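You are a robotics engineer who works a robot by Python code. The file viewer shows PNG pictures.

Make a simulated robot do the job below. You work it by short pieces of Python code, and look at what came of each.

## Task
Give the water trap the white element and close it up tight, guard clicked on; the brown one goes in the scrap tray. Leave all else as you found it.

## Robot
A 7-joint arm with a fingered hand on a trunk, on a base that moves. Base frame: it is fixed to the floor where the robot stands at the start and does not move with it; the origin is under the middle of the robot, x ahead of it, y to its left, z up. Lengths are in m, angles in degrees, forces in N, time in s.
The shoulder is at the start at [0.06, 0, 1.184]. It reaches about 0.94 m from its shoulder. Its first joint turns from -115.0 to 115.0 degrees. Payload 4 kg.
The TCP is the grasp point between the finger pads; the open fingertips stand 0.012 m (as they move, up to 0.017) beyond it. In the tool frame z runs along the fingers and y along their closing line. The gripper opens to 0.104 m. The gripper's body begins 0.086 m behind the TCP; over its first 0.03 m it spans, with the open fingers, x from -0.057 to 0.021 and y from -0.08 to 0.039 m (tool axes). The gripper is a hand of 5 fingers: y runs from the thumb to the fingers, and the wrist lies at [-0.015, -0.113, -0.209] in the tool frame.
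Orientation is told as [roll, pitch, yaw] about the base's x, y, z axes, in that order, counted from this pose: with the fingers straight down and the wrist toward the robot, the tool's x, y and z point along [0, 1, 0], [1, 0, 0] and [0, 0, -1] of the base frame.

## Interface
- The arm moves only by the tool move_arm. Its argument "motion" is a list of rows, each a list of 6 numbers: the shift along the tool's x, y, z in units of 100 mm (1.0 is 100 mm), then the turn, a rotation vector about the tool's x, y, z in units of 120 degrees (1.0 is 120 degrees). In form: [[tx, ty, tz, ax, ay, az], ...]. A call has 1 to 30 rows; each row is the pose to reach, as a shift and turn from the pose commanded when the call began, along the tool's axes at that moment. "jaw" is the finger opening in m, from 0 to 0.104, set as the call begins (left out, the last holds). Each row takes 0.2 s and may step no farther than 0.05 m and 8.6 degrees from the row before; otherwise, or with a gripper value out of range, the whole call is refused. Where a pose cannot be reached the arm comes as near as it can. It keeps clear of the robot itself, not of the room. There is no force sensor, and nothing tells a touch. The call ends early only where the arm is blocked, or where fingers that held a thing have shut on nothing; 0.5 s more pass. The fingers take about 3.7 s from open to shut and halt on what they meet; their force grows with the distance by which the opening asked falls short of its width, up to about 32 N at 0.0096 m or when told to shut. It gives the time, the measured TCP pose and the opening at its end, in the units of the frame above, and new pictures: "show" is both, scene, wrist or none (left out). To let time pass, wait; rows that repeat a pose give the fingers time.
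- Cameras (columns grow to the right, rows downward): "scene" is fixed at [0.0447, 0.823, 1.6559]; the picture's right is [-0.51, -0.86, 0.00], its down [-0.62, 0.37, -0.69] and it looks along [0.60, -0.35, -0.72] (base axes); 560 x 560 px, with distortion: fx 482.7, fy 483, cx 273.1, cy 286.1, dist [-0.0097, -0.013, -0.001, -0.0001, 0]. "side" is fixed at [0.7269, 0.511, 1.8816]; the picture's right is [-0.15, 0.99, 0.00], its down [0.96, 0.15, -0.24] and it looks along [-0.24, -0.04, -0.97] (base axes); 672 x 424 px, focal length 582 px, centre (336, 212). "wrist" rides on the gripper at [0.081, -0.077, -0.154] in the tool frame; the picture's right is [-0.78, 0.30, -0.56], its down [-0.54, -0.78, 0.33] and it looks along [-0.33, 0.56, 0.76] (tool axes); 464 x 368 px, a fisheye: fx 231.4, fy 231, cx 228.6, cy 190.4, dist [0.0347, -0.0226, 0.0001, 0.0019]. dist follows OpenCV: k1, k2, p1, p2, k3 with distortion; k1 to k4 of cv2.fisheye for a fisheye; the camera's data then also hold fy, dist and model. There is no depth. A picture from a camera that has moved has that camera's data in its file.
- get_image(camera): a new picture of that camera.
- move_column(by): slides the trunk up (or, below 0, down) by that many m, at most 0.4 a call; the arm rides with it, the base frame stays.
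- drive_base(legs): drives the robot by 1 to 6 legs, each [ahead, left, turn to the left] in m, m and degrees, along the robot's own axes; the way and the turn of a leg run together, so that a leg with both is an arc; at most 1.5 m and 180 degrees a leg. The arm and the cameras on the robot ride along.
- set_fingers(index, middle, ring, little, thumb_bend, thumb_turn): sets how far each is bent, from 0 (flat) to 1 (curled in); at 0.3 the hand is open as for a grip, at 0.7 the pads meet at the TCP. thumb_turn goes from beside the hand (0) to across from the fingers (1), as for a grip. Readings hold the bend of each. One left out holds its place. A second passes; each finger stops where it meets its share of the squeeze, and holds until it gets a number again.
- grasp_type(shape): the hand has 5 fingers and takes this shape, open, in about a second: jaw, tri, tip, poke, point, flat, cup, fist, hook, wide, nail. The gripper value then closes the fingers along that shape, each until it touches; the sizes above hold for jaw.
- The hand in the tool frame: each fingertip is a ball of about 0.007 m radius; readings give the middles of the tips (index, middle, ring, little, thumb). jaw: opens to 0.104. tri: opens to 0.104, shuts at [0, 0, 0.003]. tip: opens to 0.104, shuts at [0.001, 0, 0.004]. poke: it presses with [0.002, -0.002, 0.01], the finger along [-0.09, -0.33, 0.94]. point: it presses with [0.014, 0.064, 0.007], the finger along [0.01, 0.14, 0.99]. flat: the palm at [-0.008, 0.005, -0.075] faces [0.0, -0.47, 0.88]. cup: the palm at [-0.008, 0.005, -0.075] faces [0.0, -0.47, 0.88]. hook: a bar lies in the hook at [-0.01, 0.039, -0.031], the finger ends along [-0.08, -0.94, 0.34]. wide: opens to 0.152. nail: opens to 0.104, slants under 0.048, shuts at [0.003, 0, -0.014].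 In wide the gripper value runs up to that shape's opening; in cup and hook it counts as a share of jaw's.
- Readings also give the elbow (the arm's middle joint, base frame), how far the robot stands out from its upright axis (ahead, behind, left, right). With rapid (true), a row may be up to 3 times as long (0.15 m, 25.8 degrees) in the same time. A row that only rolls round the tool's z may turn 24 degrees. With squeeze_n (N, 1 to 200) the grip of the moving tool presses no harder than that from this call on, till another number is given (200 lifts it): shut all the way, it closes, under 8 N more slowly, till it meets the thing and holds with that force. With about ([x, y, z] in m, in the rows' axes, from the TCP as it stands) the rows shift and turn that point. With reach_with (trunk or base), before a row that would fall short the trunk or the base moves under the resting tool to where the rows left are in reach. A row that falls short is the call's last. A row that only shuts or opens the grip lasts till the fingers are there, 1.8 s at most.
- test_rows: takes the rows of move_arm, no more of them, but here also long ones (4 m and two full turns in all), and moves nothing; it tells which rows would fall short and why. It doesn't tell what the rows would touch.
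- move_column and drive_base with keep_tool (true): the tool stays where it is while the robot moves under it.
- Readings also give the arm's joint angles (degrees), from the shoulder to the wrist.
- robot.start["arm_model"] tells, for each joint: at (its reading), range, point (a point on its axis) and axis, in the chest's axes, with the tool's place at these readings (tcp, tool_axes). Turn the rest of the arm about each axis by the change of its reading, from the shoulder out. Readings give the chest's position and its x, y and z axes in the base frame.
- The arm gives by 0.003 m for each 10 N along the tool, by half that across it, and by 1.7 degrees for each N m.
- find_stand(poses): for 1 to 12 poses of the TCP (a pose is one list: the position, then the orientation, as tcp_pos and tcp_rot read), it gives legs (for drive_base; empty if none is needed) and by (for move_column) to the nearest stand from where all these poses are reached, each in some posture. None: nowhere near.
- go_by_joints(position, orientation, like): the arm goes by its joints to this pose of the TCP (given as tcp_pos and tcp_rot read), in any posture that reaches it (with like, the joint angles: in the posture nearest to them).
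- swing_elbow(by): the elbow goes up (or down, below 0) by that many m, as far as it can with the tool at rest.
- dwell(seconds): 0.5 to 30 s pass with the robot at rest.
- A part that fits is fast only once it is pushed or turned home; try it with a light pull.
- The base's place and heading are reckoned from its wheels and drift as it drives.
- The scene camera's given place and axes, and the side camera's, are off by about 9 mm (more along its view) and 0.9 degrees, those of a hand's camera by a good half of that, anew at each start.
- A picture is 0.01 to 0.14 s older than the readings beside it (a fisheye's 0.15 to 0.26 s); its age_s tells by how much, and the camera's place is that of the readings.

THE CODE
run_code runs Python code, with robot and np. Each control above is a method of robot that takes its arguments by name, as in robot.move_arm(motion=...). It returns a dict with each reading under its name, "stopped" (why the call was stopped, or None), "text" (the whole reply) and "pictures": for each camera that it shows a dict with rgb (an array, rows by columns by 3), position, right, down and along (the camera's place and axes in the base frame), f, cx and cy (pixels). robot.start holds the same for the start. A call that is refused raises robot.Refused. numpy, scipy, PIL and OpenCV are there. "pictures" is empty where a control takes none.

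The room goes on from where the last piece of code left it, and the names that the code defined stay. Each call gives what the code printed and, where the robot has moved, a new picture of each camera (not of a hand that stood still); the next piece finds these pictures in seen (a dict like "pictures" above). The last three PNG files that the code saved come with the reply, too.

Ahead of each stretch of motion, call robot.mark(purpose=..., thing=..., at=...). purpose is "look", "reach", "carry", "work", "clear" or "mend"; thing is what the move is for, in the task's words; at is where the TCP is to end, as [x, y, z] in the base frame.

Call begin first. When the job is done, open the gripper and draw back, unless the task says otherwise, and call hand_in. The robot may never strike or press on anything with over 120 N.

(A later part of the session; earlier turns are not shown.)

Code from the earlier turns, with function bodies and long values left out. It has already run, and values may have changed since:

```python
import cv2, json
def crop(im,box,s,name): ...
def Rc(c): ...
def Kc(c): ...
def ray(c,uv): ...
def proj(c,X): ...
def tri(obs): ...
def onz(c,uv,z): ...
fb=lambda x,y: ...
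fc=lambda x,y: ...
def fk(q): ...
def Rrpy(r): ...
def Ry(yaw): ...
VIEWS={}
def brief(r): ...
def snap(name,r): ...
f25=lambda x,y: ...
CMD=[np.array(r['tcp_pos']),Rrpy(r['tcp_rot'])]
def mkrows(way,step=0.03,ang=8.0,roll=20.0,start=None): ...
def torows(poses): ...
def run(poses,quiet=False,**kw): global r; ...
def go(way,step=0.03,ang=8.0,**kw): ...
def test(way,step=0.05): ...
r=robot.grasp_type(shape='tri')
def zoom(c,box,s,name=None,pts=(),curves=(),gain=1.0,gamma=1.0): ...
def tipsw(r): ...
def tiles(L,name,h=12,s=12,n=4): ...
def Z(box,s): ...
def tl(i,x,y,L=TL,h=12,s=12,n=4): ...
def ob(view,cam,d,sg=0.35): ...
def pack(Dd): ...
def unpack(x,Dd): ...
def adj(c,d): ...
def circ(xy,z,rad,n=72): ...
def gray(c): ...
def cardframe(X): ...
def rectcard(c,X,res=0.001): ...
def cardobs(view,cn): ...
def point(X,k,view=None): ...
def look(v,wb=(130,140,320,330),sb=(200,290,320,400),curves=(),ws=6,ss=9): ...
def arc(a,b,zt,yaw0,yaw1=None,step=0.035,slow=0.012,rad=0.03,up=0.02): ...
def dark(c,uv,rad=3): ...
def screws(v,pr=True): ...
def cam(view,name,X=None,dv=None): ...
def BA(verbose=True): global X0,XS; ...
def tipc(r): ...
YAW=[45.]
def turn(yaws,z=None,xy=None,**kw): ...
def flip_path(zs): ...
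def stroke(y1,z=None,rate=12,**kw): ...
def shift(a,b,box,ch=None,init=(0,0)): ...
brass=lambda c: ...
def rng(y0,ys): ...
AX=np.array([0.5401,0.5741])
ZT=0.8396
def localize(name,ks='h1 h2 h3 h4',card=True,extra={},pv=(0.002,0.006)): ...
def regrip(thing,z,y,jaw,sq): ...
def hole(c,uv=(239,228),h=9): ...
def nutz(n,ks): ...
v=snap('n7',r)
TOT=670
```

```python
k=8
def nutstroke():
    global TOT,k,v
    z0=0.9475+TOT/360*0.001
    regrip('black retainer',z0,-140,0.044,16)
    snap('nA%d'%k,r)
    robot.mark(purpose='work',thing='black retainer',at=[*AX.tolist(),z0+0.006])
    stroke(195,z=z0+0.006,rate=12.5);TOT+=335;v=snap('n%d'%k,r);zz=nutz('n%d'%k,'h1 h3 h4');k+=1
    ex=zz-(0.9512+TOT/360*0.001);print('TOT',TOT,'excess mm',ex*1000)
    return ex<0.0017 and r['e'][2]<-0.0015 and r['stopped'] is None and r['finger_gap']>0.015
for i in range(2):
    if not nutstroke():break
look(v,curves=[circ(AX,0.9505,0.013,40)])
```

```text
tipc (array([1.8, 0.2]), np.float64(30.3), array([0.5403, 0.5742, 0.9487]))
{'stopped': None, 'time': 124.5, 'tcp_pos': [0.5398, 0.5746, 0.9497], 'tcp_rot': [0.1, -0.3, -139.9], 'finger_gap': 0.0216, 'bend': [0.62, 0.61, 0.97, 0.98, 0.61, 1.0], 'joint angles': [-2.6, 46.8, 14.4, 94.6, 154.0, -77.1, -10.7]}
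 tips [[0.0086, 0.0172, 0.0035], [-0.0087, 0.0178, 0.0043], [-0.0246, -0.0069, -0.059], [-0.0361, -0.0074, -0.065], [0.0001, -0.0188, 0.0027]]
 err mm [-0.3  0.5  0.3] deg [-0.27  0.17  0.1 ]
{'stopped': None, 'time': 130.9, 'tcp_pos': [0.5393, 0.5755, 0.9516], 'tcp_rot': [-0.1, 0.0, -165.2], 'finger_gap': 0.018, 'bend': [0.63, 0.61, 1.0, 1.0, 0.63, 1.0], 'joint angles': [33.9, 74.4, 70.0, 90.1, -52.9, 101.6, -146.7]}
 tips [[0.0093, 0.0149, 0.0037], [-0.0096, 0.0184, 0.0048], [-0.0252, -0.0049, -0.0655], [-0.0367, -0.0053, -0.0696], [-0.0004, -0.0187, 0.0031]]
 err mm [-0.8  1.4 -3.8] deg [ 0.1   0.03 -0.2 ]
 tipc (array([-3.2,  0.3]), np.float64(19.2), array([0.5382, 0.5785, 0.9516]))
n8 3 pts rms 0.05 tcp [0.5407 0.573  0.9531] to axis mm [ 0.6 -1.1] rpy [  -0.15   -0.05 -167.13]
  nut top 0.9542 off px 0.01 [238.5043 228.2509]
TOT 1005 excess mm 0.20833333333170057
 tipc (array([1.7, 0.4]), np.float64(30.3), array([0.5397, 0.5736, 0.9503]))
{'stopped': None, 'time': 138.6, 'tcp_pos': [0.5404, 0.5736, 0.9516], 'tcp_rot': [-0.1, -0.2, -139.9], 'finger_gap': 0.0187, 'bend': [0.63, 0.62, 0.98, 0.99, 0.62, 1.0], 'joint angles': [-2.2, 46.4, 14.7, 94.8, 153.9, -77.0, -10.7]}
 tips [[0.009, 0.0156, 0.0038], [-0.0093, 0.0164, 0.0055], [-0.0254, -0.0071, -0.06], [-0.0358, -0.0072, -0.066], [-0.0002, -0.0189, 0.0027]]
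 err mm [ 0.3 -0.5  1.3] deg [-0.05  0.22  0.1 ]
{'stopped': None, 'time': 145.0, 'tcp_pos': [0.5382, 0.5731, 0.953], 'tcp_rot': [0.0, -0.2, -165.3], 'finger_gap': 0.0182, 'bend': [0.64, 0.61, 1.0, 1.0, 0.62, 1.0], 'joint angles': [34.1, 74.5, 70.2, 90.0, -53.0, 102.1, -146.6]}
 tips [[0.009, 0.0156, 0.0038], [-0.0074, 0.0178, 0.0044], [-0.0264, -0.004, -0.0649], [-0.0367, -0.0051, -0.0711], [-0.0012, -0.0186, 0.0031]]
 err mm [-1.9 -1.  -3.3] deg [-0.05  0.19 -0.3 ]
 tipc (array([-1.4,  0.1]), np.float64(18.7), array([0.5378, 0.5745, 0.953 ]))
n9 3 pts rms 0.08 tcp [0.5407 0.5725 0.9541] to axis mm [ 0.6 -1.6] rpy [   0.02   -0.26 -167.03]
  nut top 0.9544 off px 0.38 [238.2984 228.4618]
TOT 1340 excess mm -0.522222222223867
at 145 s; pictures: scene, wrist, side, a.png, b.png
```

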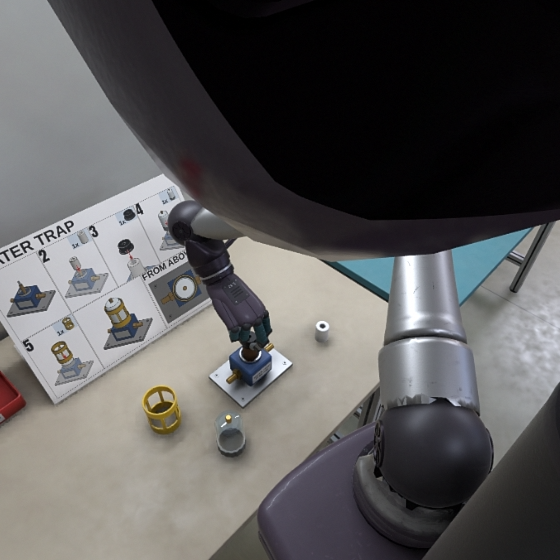

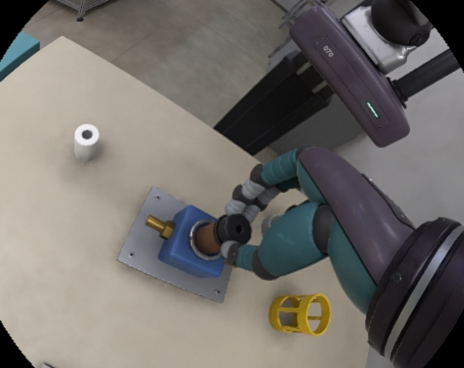

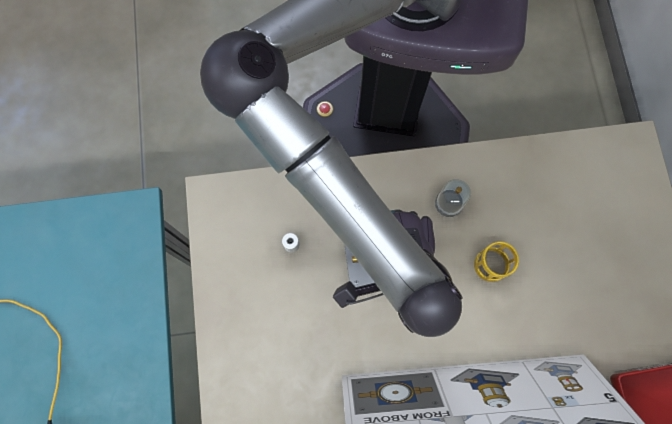

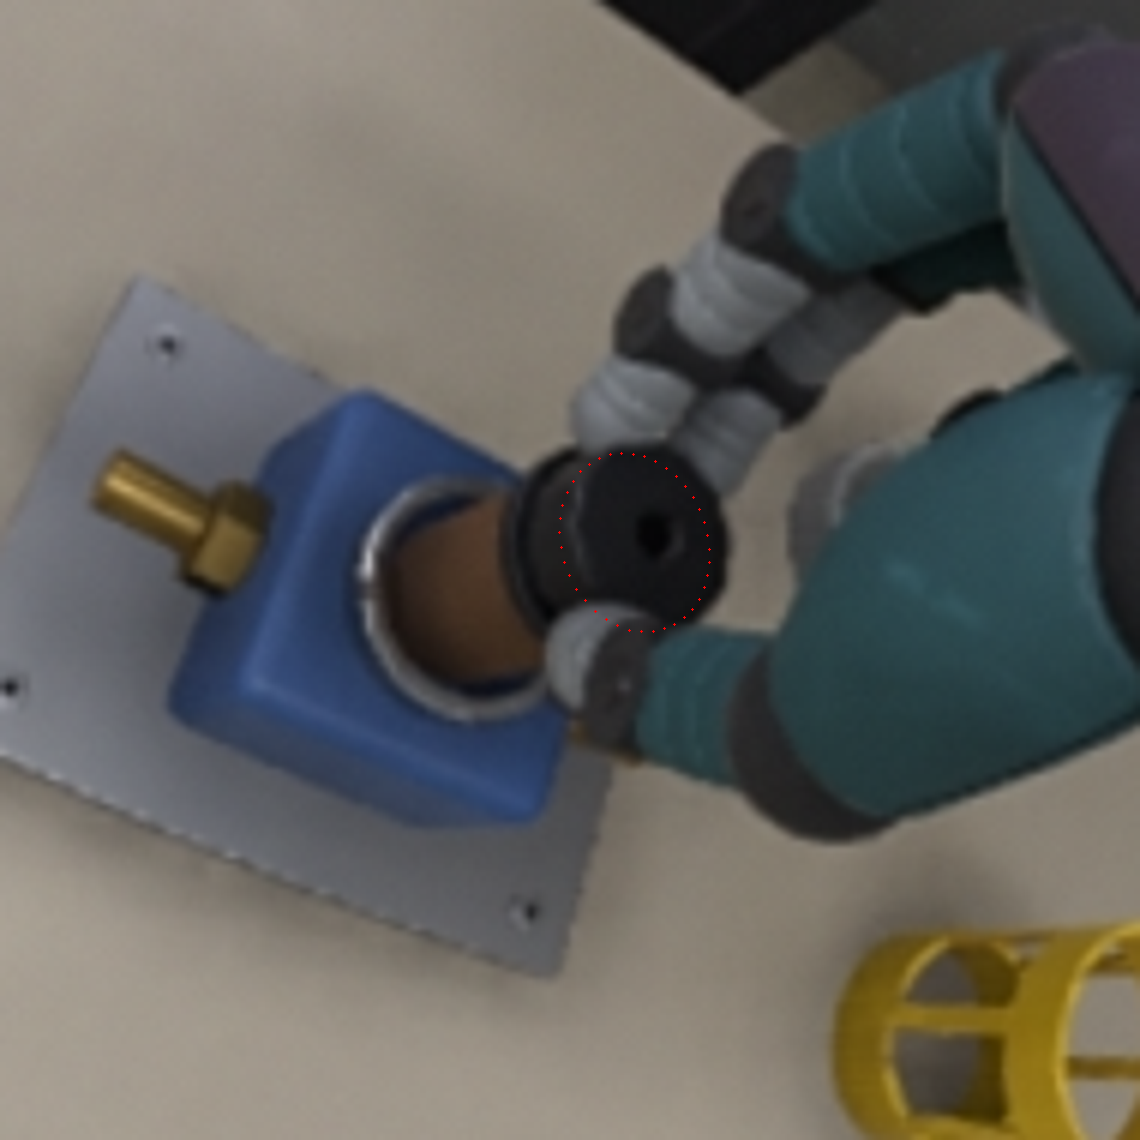

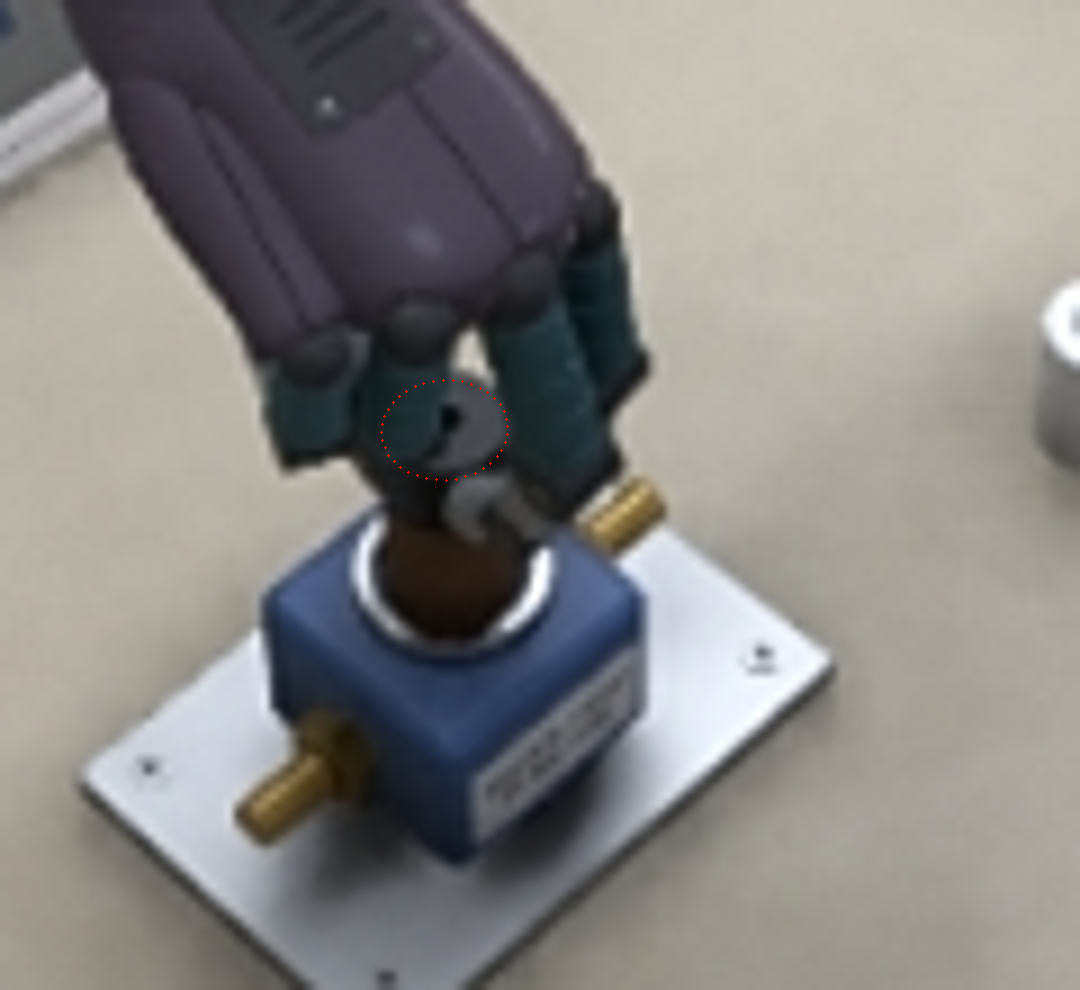

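```python
z0=0.9475+TOT/360*0.001
regrip('black retainer',z0,-140,0.044,16);snap('nA10',r)
robot.mark(purpose='work',thing='black retainer',at=[*AX.tolist(),z0+0.0055])
stroke(45,z=z0+0.0055);TOT+=185;v=snap('n10',r);zz=nutz('n10','h1 h2 h3');print(TOT,(zz-(0.9508+TOT/360*0.001))*1000)
look(v,curves=[circ(AX,0.9505,0.013,40)])
```

```text
tipc (array([-0.5,  0.3]), np.float64(30.1), array([0.5389, 0.5746, 0.952 ]))
{'stopped': None, 'time': 153.0, 'tcp_pos': [0.5393, 0.5743, 0.952], 'tcp_rot': [0.0, -0.1, -140.0], 'finger_gap': 0.0208, 'bend': [0.62, 0.62, 0.97, 0.98, 0.62, 1.0], 'joint angles': [-2.0, 46.4, 15.1, 94.7, 153.7, -77.2, -10.4]}
 tips [[0.009, 0.017, 0.0038], [-0.0098, 0.018, 0.0036], [-0.0245, -0.0074, -0.0589], [-0.037, -0.0065, -0.0648], [0.0006, -0.0204, 0.0032]]
 err mm [-0.8  0.2  0.8] deg [-0.06  0.08 -0.  ]
{'stopped': None, 'time': 157.7, 'tcp_pos': [0.5394, 0.5724, 0.9567], 'tcp_rot': [0.1, 0.1, 44.6], 'finger_gap': 0.0183, 'bend': [0.63, 0.62, 1.0, 1.0, 0.63, 1.0], 'joint angles': [58.6, 46.6, 54.3, 124.6, -23.7, 7.1, -42.9]}
 tips [[0.009, 0.017, 0.0038], [-0.0088, 0.017, 0.0038], [-0.0252, -0.0054, -0.0659], [-0.0374, -0.0053, -0.0704], [0.0006, -0.0177, 0.0029]]
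 err mm [-0.7 -1.7 -0. ] deg [ 0.    0.14 -0.4 ]
 tipc (array([0.1, 0.8]), np.float64(18.5), array([0.5399, 0.573 , 0.9567]))
n10 3 pts rms 0.12 tcp [0.5396 0.5736 0.9566] to axis mm [-0.5 -0.5] rpy [ 0.02  0.17 44.8 ]
  nut top 0.9605 off px 1.43 [240.052  227.7751]
1525 5.463888888886603
at 158 s; pictures: scene, wrist, side, a.png, b.png
```

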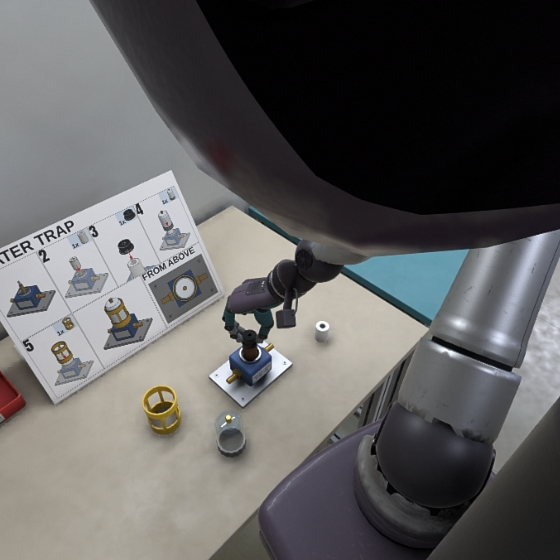

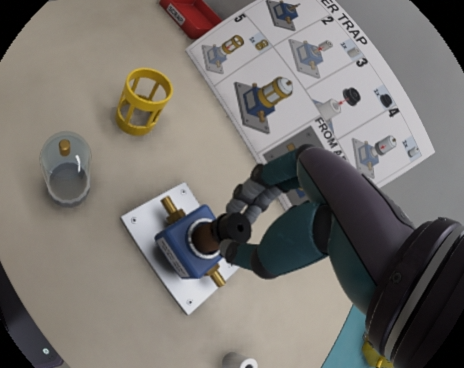

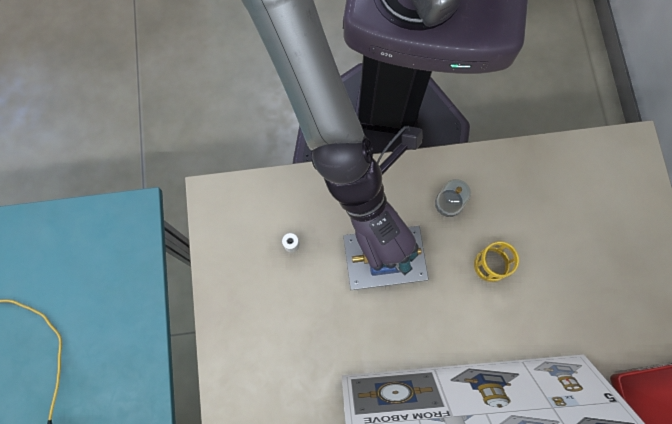

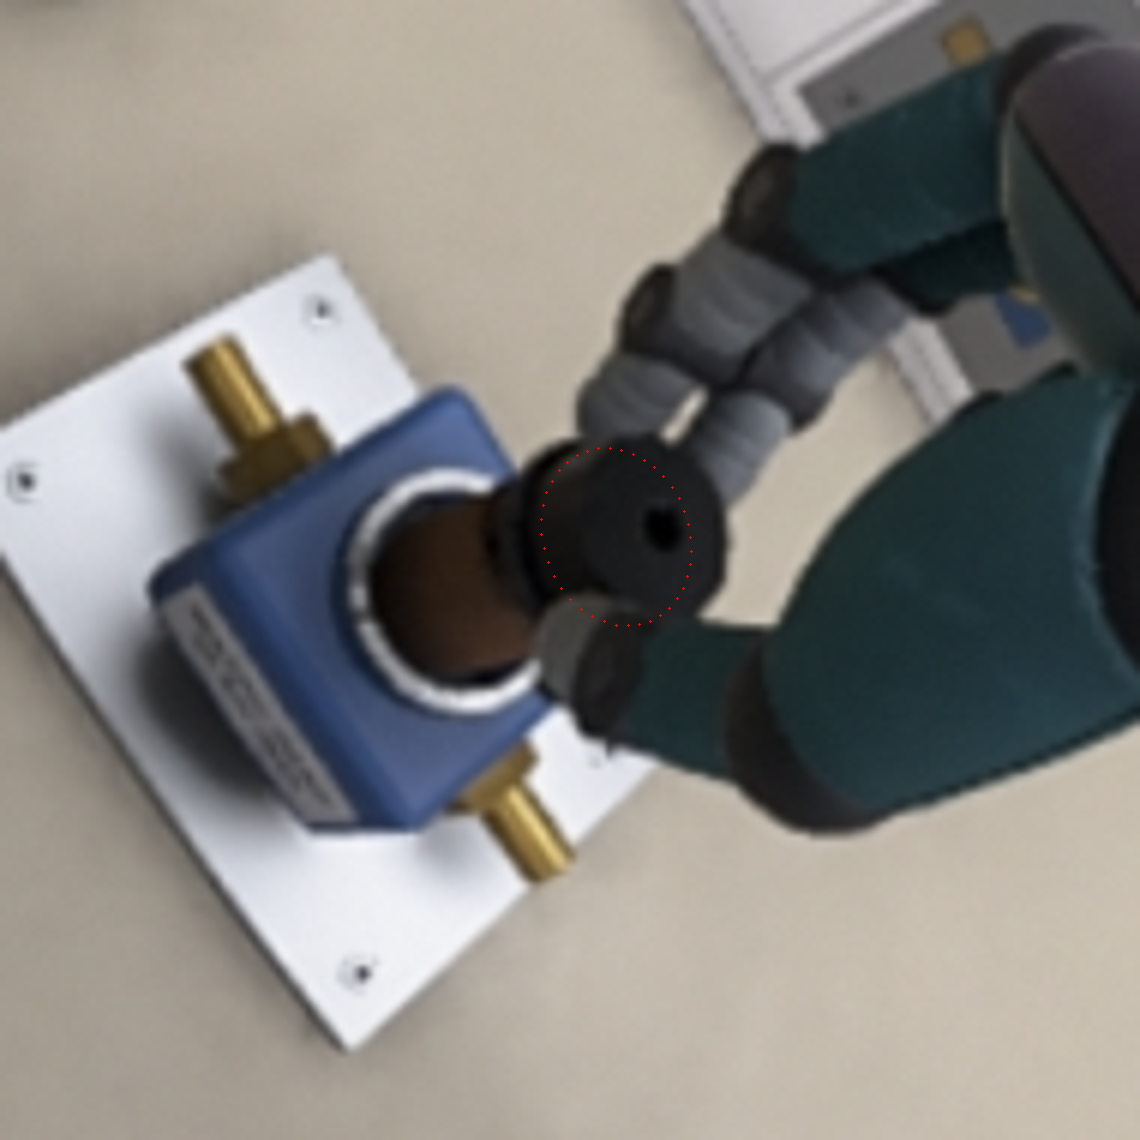

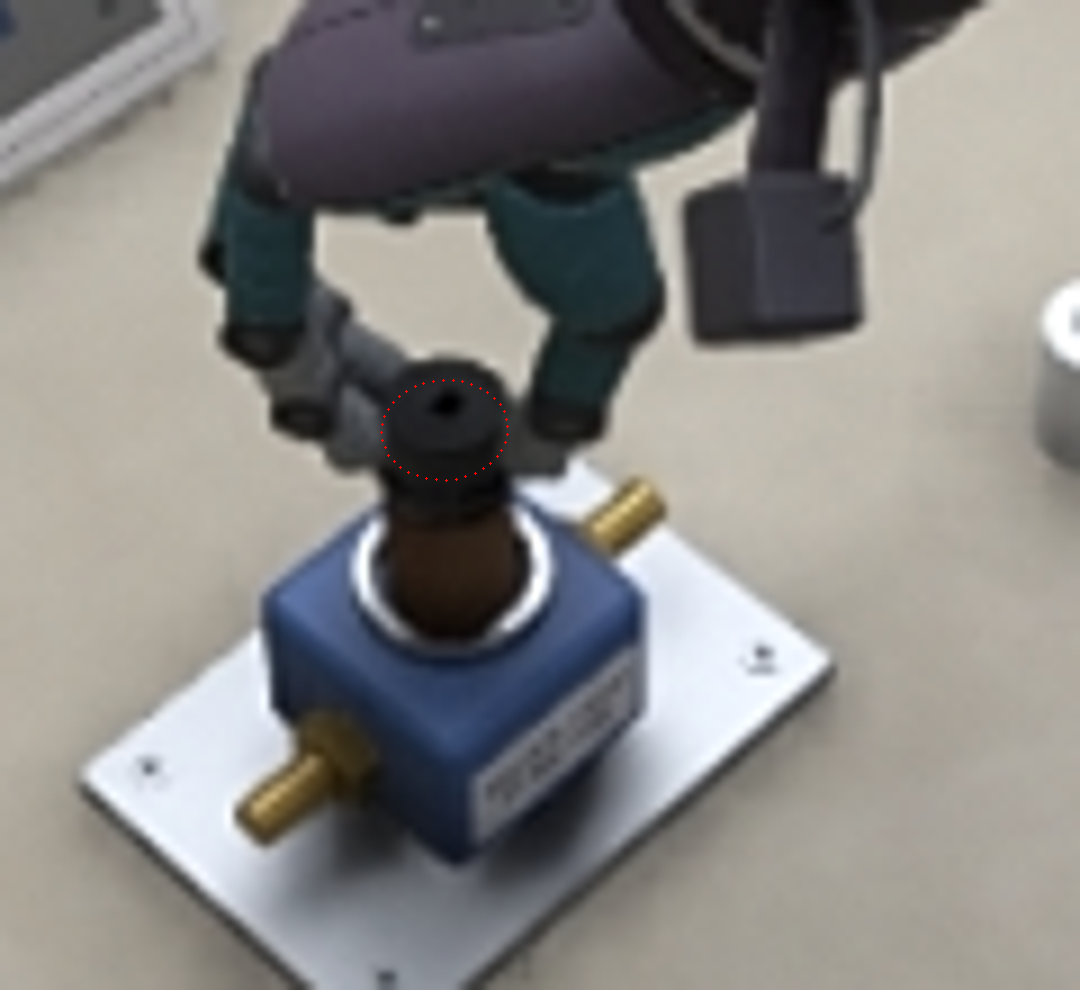

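```python
NP=np.array([0.45,0.47])
print('chest front',onz(cam('n10','side'),(440,70),1.03))
robot.mark(purpose='carry',thing='black retainer',at=[*NP.tolist(),0.852])
w=arc(CMD[0],[*NP,0.866],(0.975,0.90),45,62,up=0.007,slow=0.017)+[([*NP,0.860],62,0.003)]
print(robot.test_rows(motion=torows(mkrows(w)))['text'].split('\n')[0])
go(w);YAW[0]=62
v=snap('n11',r);t=np.array(r['tcp_pos'])
look(v,sb=(215,310,365,410),ss=8,curves=[circ(t,t[2]+0.003,0.013),circ(t,t[2]-0.0125,0.016)])
c=cam(v,'scene');zoom(c,(230,322,270,372),22,'c.png',curves=[proj(c,x) for x in(circ(AX,0.9355,0.014),circ(AX,0.9485,0.003,16))],gamma=0.7)
```

```text
chest front [0.2593 0.6138 1.03  ]
every row is in reach
{'stopped': None, 'time': 160.6, 'tcp_pos': [0.4497, 0.4708, 0.8594], 'tcp_rot': [0.0, -0.1, 62.1], 'finger_gap': 0.0185, 'bend': [0.63, 0.62, 1.0, 1.0, 0.63, 1.0], 'joint angles': [83.6, 70.5, 52.4, 121.3, -39.6, 23.9, -75.1]}
 tips [[0.009, 0.017, 0.0038], [-0.0088, 0.017, 0.0038], [-0.0252, -0.0054, -0.0659], [-0.0374, -0.0053, -0.0704], [0.0005, -0.018, 0.0032]]
 err mm [-0.3  0.8 -0.6] deg [ 0.09 -0.05  0.1 ]
at 161 s; pictures: scene, wrist, side, a.png, b.png, c.png
```

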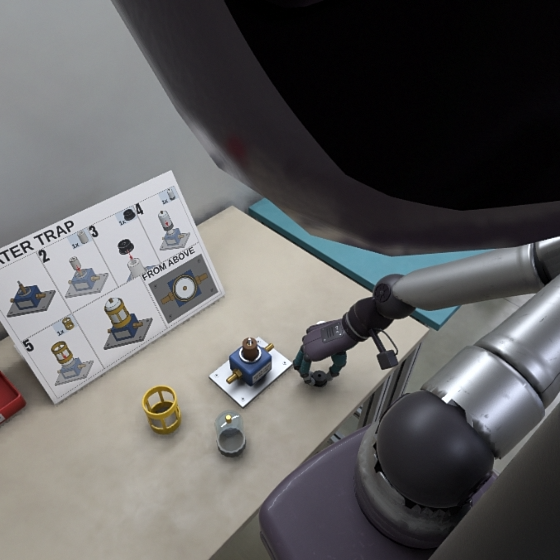

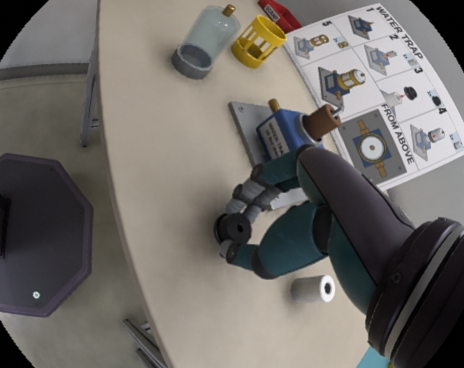

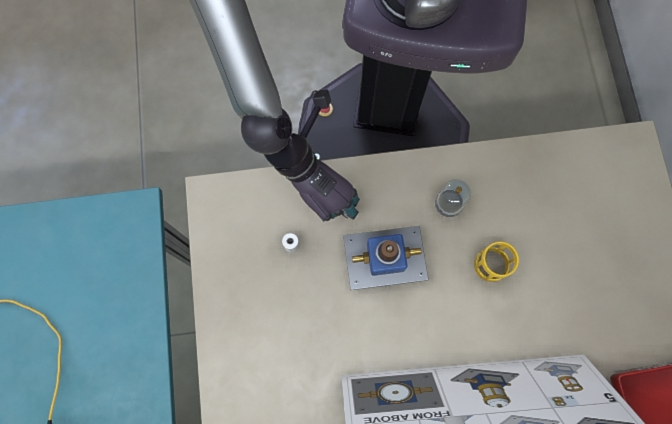

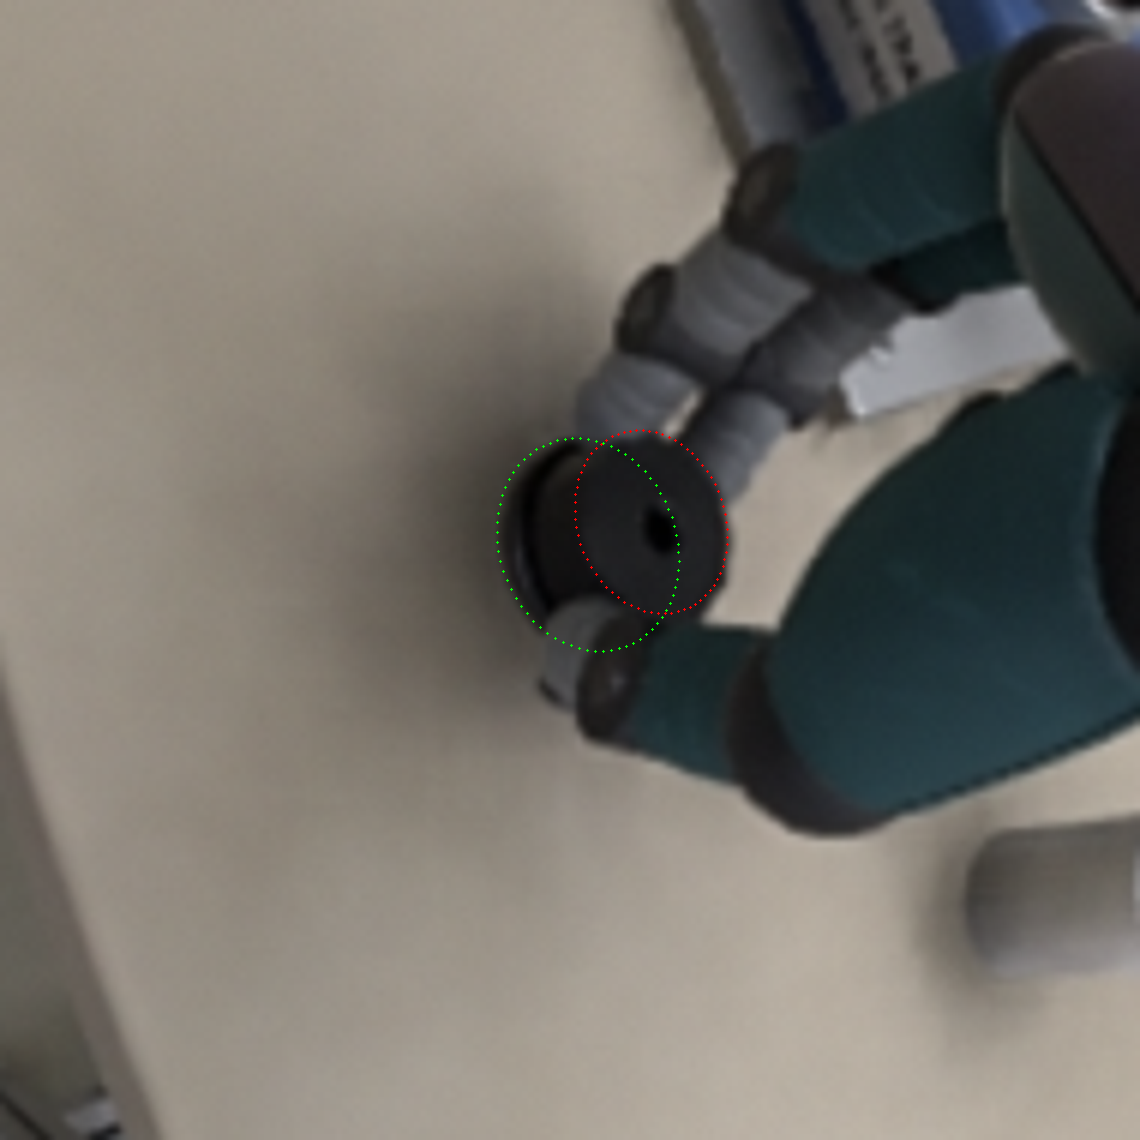

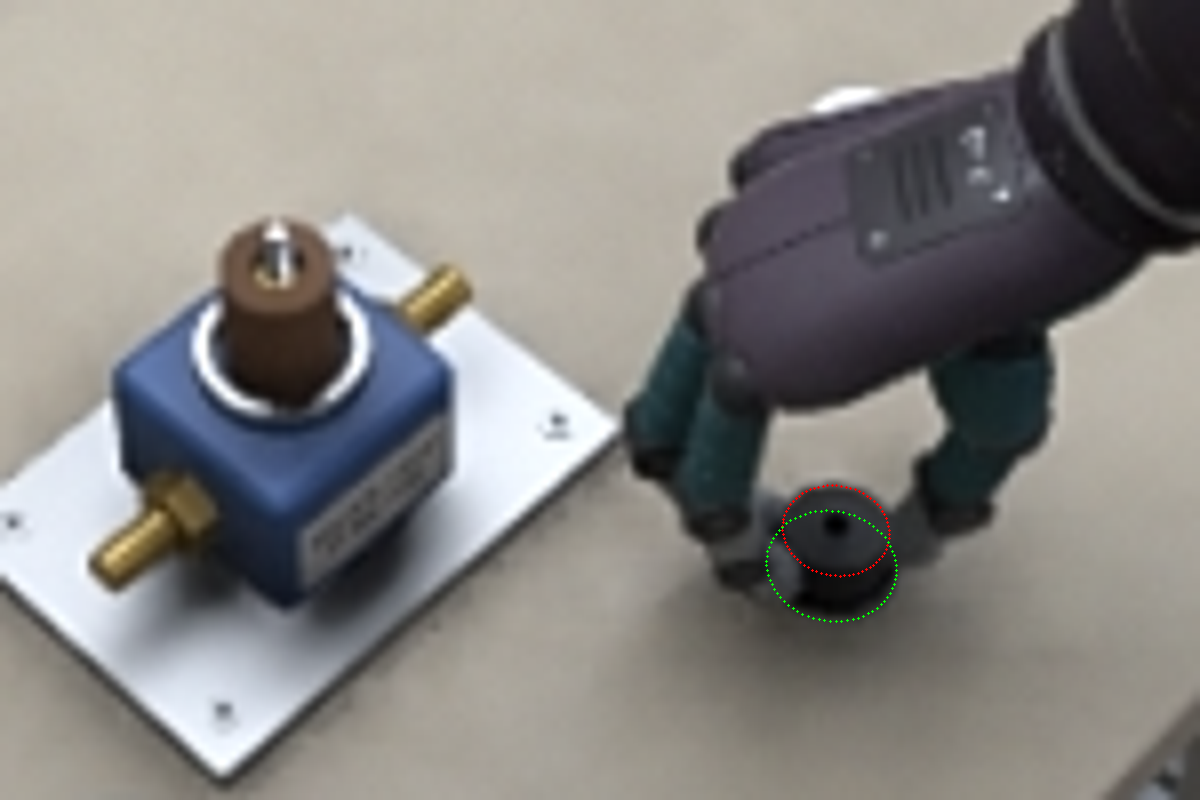

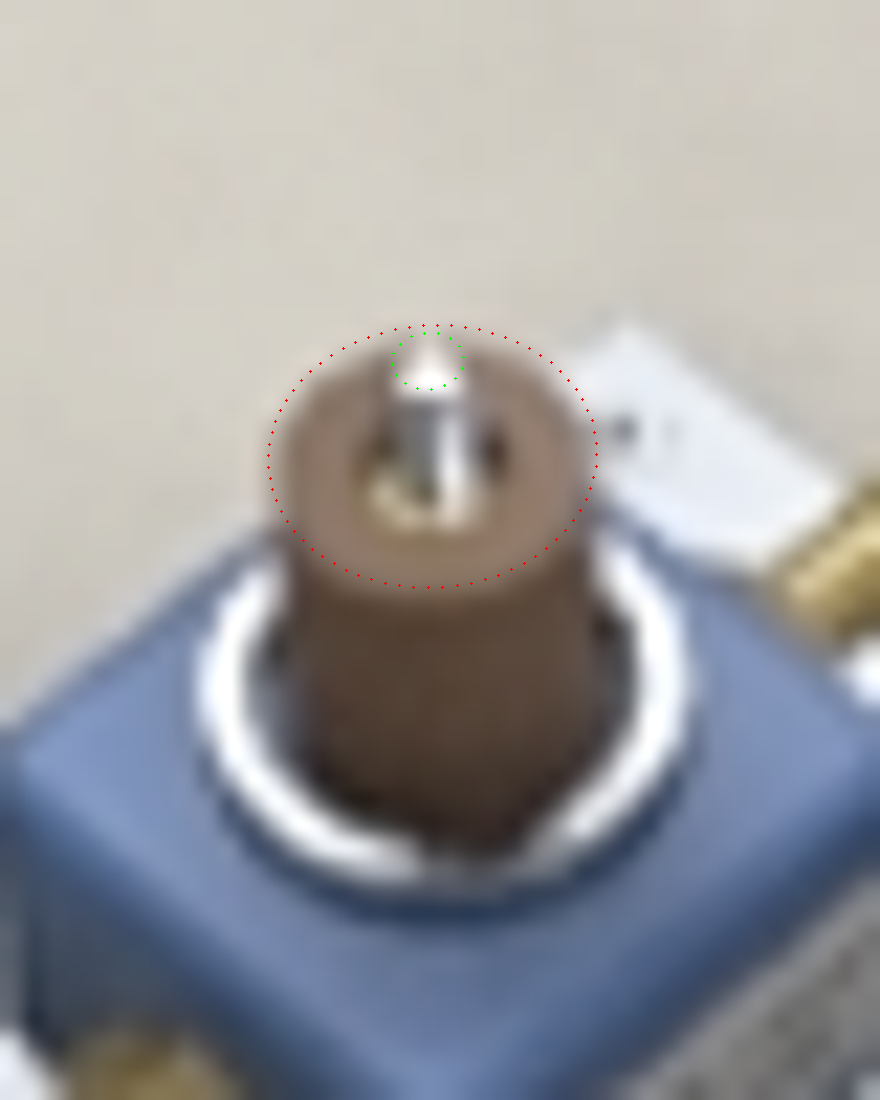

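```python
go([([*NP,0.8518],62,0.003)])
v=snap('n12',r);print(hole(v['wrist']),hole(VIEWS['n11']['wrist']))
look(v,sb=(215,310,365,410),ss=8,curves=[circ(NP,ZT,0.016)])
```

```text
{'stopped': None, 'time': 161.4, 'tcp_pos': [0.4485, 0.4711, 0.8543], 'tcp_rot': [-0.1, -0.2, 62.1], 'finger_gap': 0.019, 'bend': [0.63, 0.62, 1.0, 1.0, 0.63, 1.0], 'joint angles': [83.4, 71.3, 51.5, 121.1, -40.1, 23.2, -75.4]}
 tips [[0.0089, 0.0162, 0.0035], [-0.0088, 0.017, 0.0038], [-0.0252, -0.0054, -0.0659], [-0.0374, -0.0053, -0.0704], [0.0006, -0.0191, 0.0029]]
 err mm [-1.5  1.1  2.5] deg [ 0.13 -0.18  0.1 ]
[239.661  228.1007] [239.652  228.2725]
at 161 s; pictures: scene, wrist, side, a.png, b.png
```

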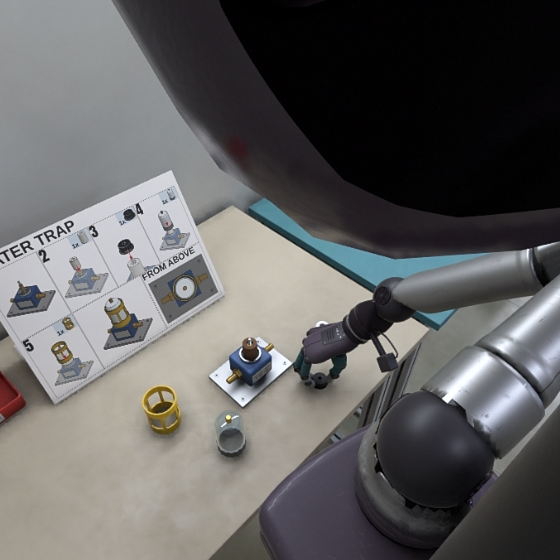

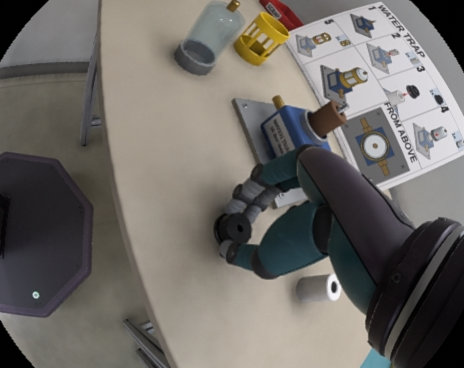

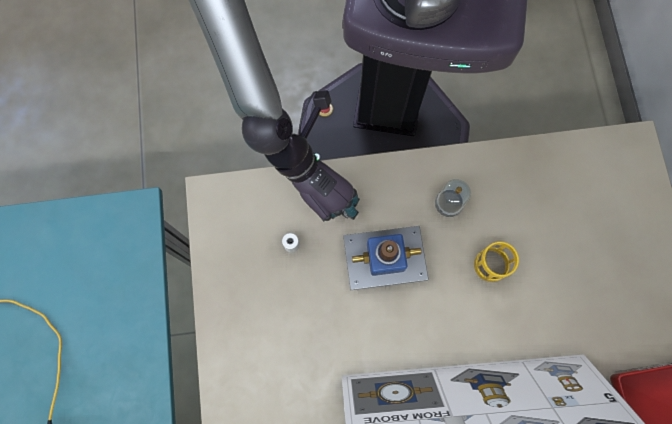

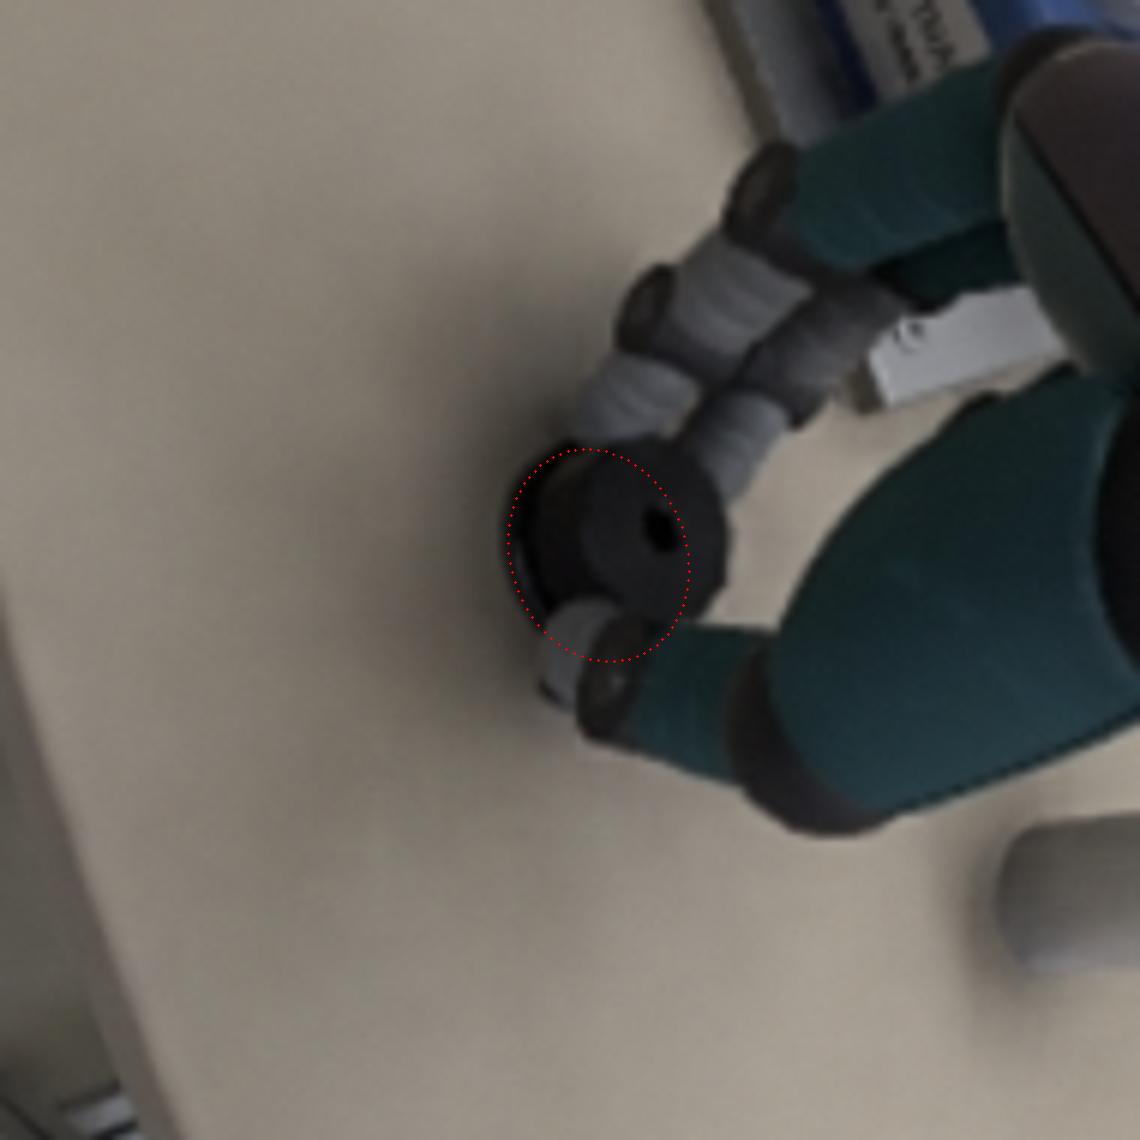

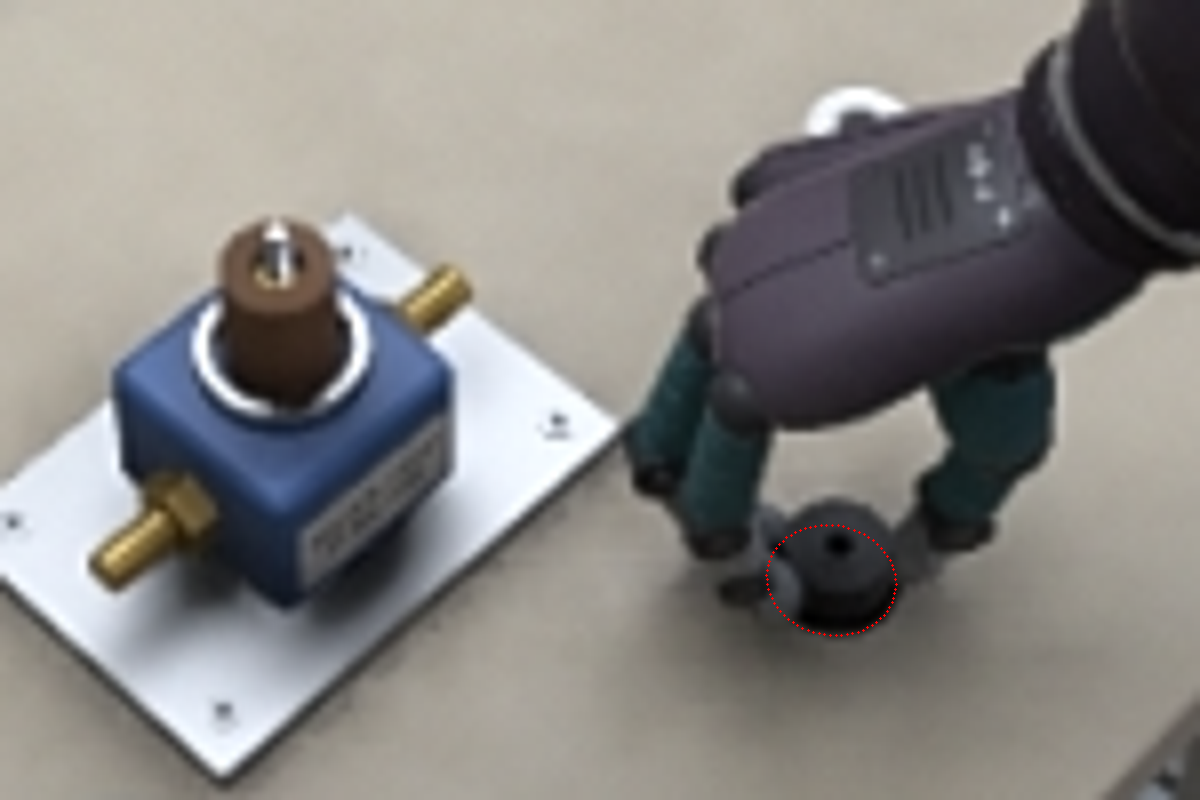

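```python
robot.mark(purpose='clear',thing='black retainer',at=[*NP.tolist(),0.88])
run([(np.r_[NP,0.853],CMD[1])]*4,jaw=0.046);snap('n13',r)
robot.mark(purpose='reach',thing='brown element',at=[*AX.tolist(),0.925])
w=arc(CMD[0],[*AX,0.932],(0.94,0.965),62,45,up=0.03,slow=0.017)+[([*AX,0.925],45,0.004)]
go(w);YAW[0]=45
v=snap('e0',r);localize('e0',ks='h1 h2 h3')
look(v,curves=[circ(AX,0.934,0.014),circ(AX,0.9485,0.003,16)])
```

```text
{'stopped': None, 'time': 163.5, 'tcp_pos': [0.4494, 0.4701, 0.8532], 'tcp_rot': [0.0, -0.1, 62.1], 'finger_gap': 0.0464, 'bend': [0.52, 0.52, 0.95, 0.96, 0.51, 1.0], 'joint angles': [83.1, 71.3, 51.4, 120.9, -40.1, 23.2, -75.3]}
 tips [[0.0089, 0.0293, 0.0044], [-0.0091, 0.0302, 0.004], [-0.0251, -0.0076, -0.0562], [-0.0357, -0.0074, -0.0621], [0.0002, -0.0315, 0.0028]]
 err mm [-0.6  0.1  0.2] deg [ 0.09 -0.05  0.1 ]
{'stopped': None, 'time': 166.3, 'tcp_pos': [0.5381, 0.5752, 0.9266], 'tcp_rot': [0.0, 0.0, 45.1], 'finger_gap': 0.0463, 'bend': [0.52, 0.52, 0.95, 0.96, 0.51, 1.0], 'joint angles': [54.6, 50.4, 48.8, 124.1, -24.7, 2.6, -45.0]}
 tips [[0.0089, 0.0293, 0.0044], [-0.0091, 0.0302, 0.004], [-0.0251, -0.0076, -0.0562], [-0.0357, -0.0074, -0.0621], [0.0002, -0.0315, 0.0028]]
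 err mm [-2.   1.1  1.6] deg [0.  0.  0.1]
e0 24 pts rms 0.06 tcp [0.539  0.5749 0.9259] to axis mm [-1.1  0.8] rpy [-0.04  0.03 45.24]
at 166 s; pictures: scene, wrist, side, a.png, b.png
```

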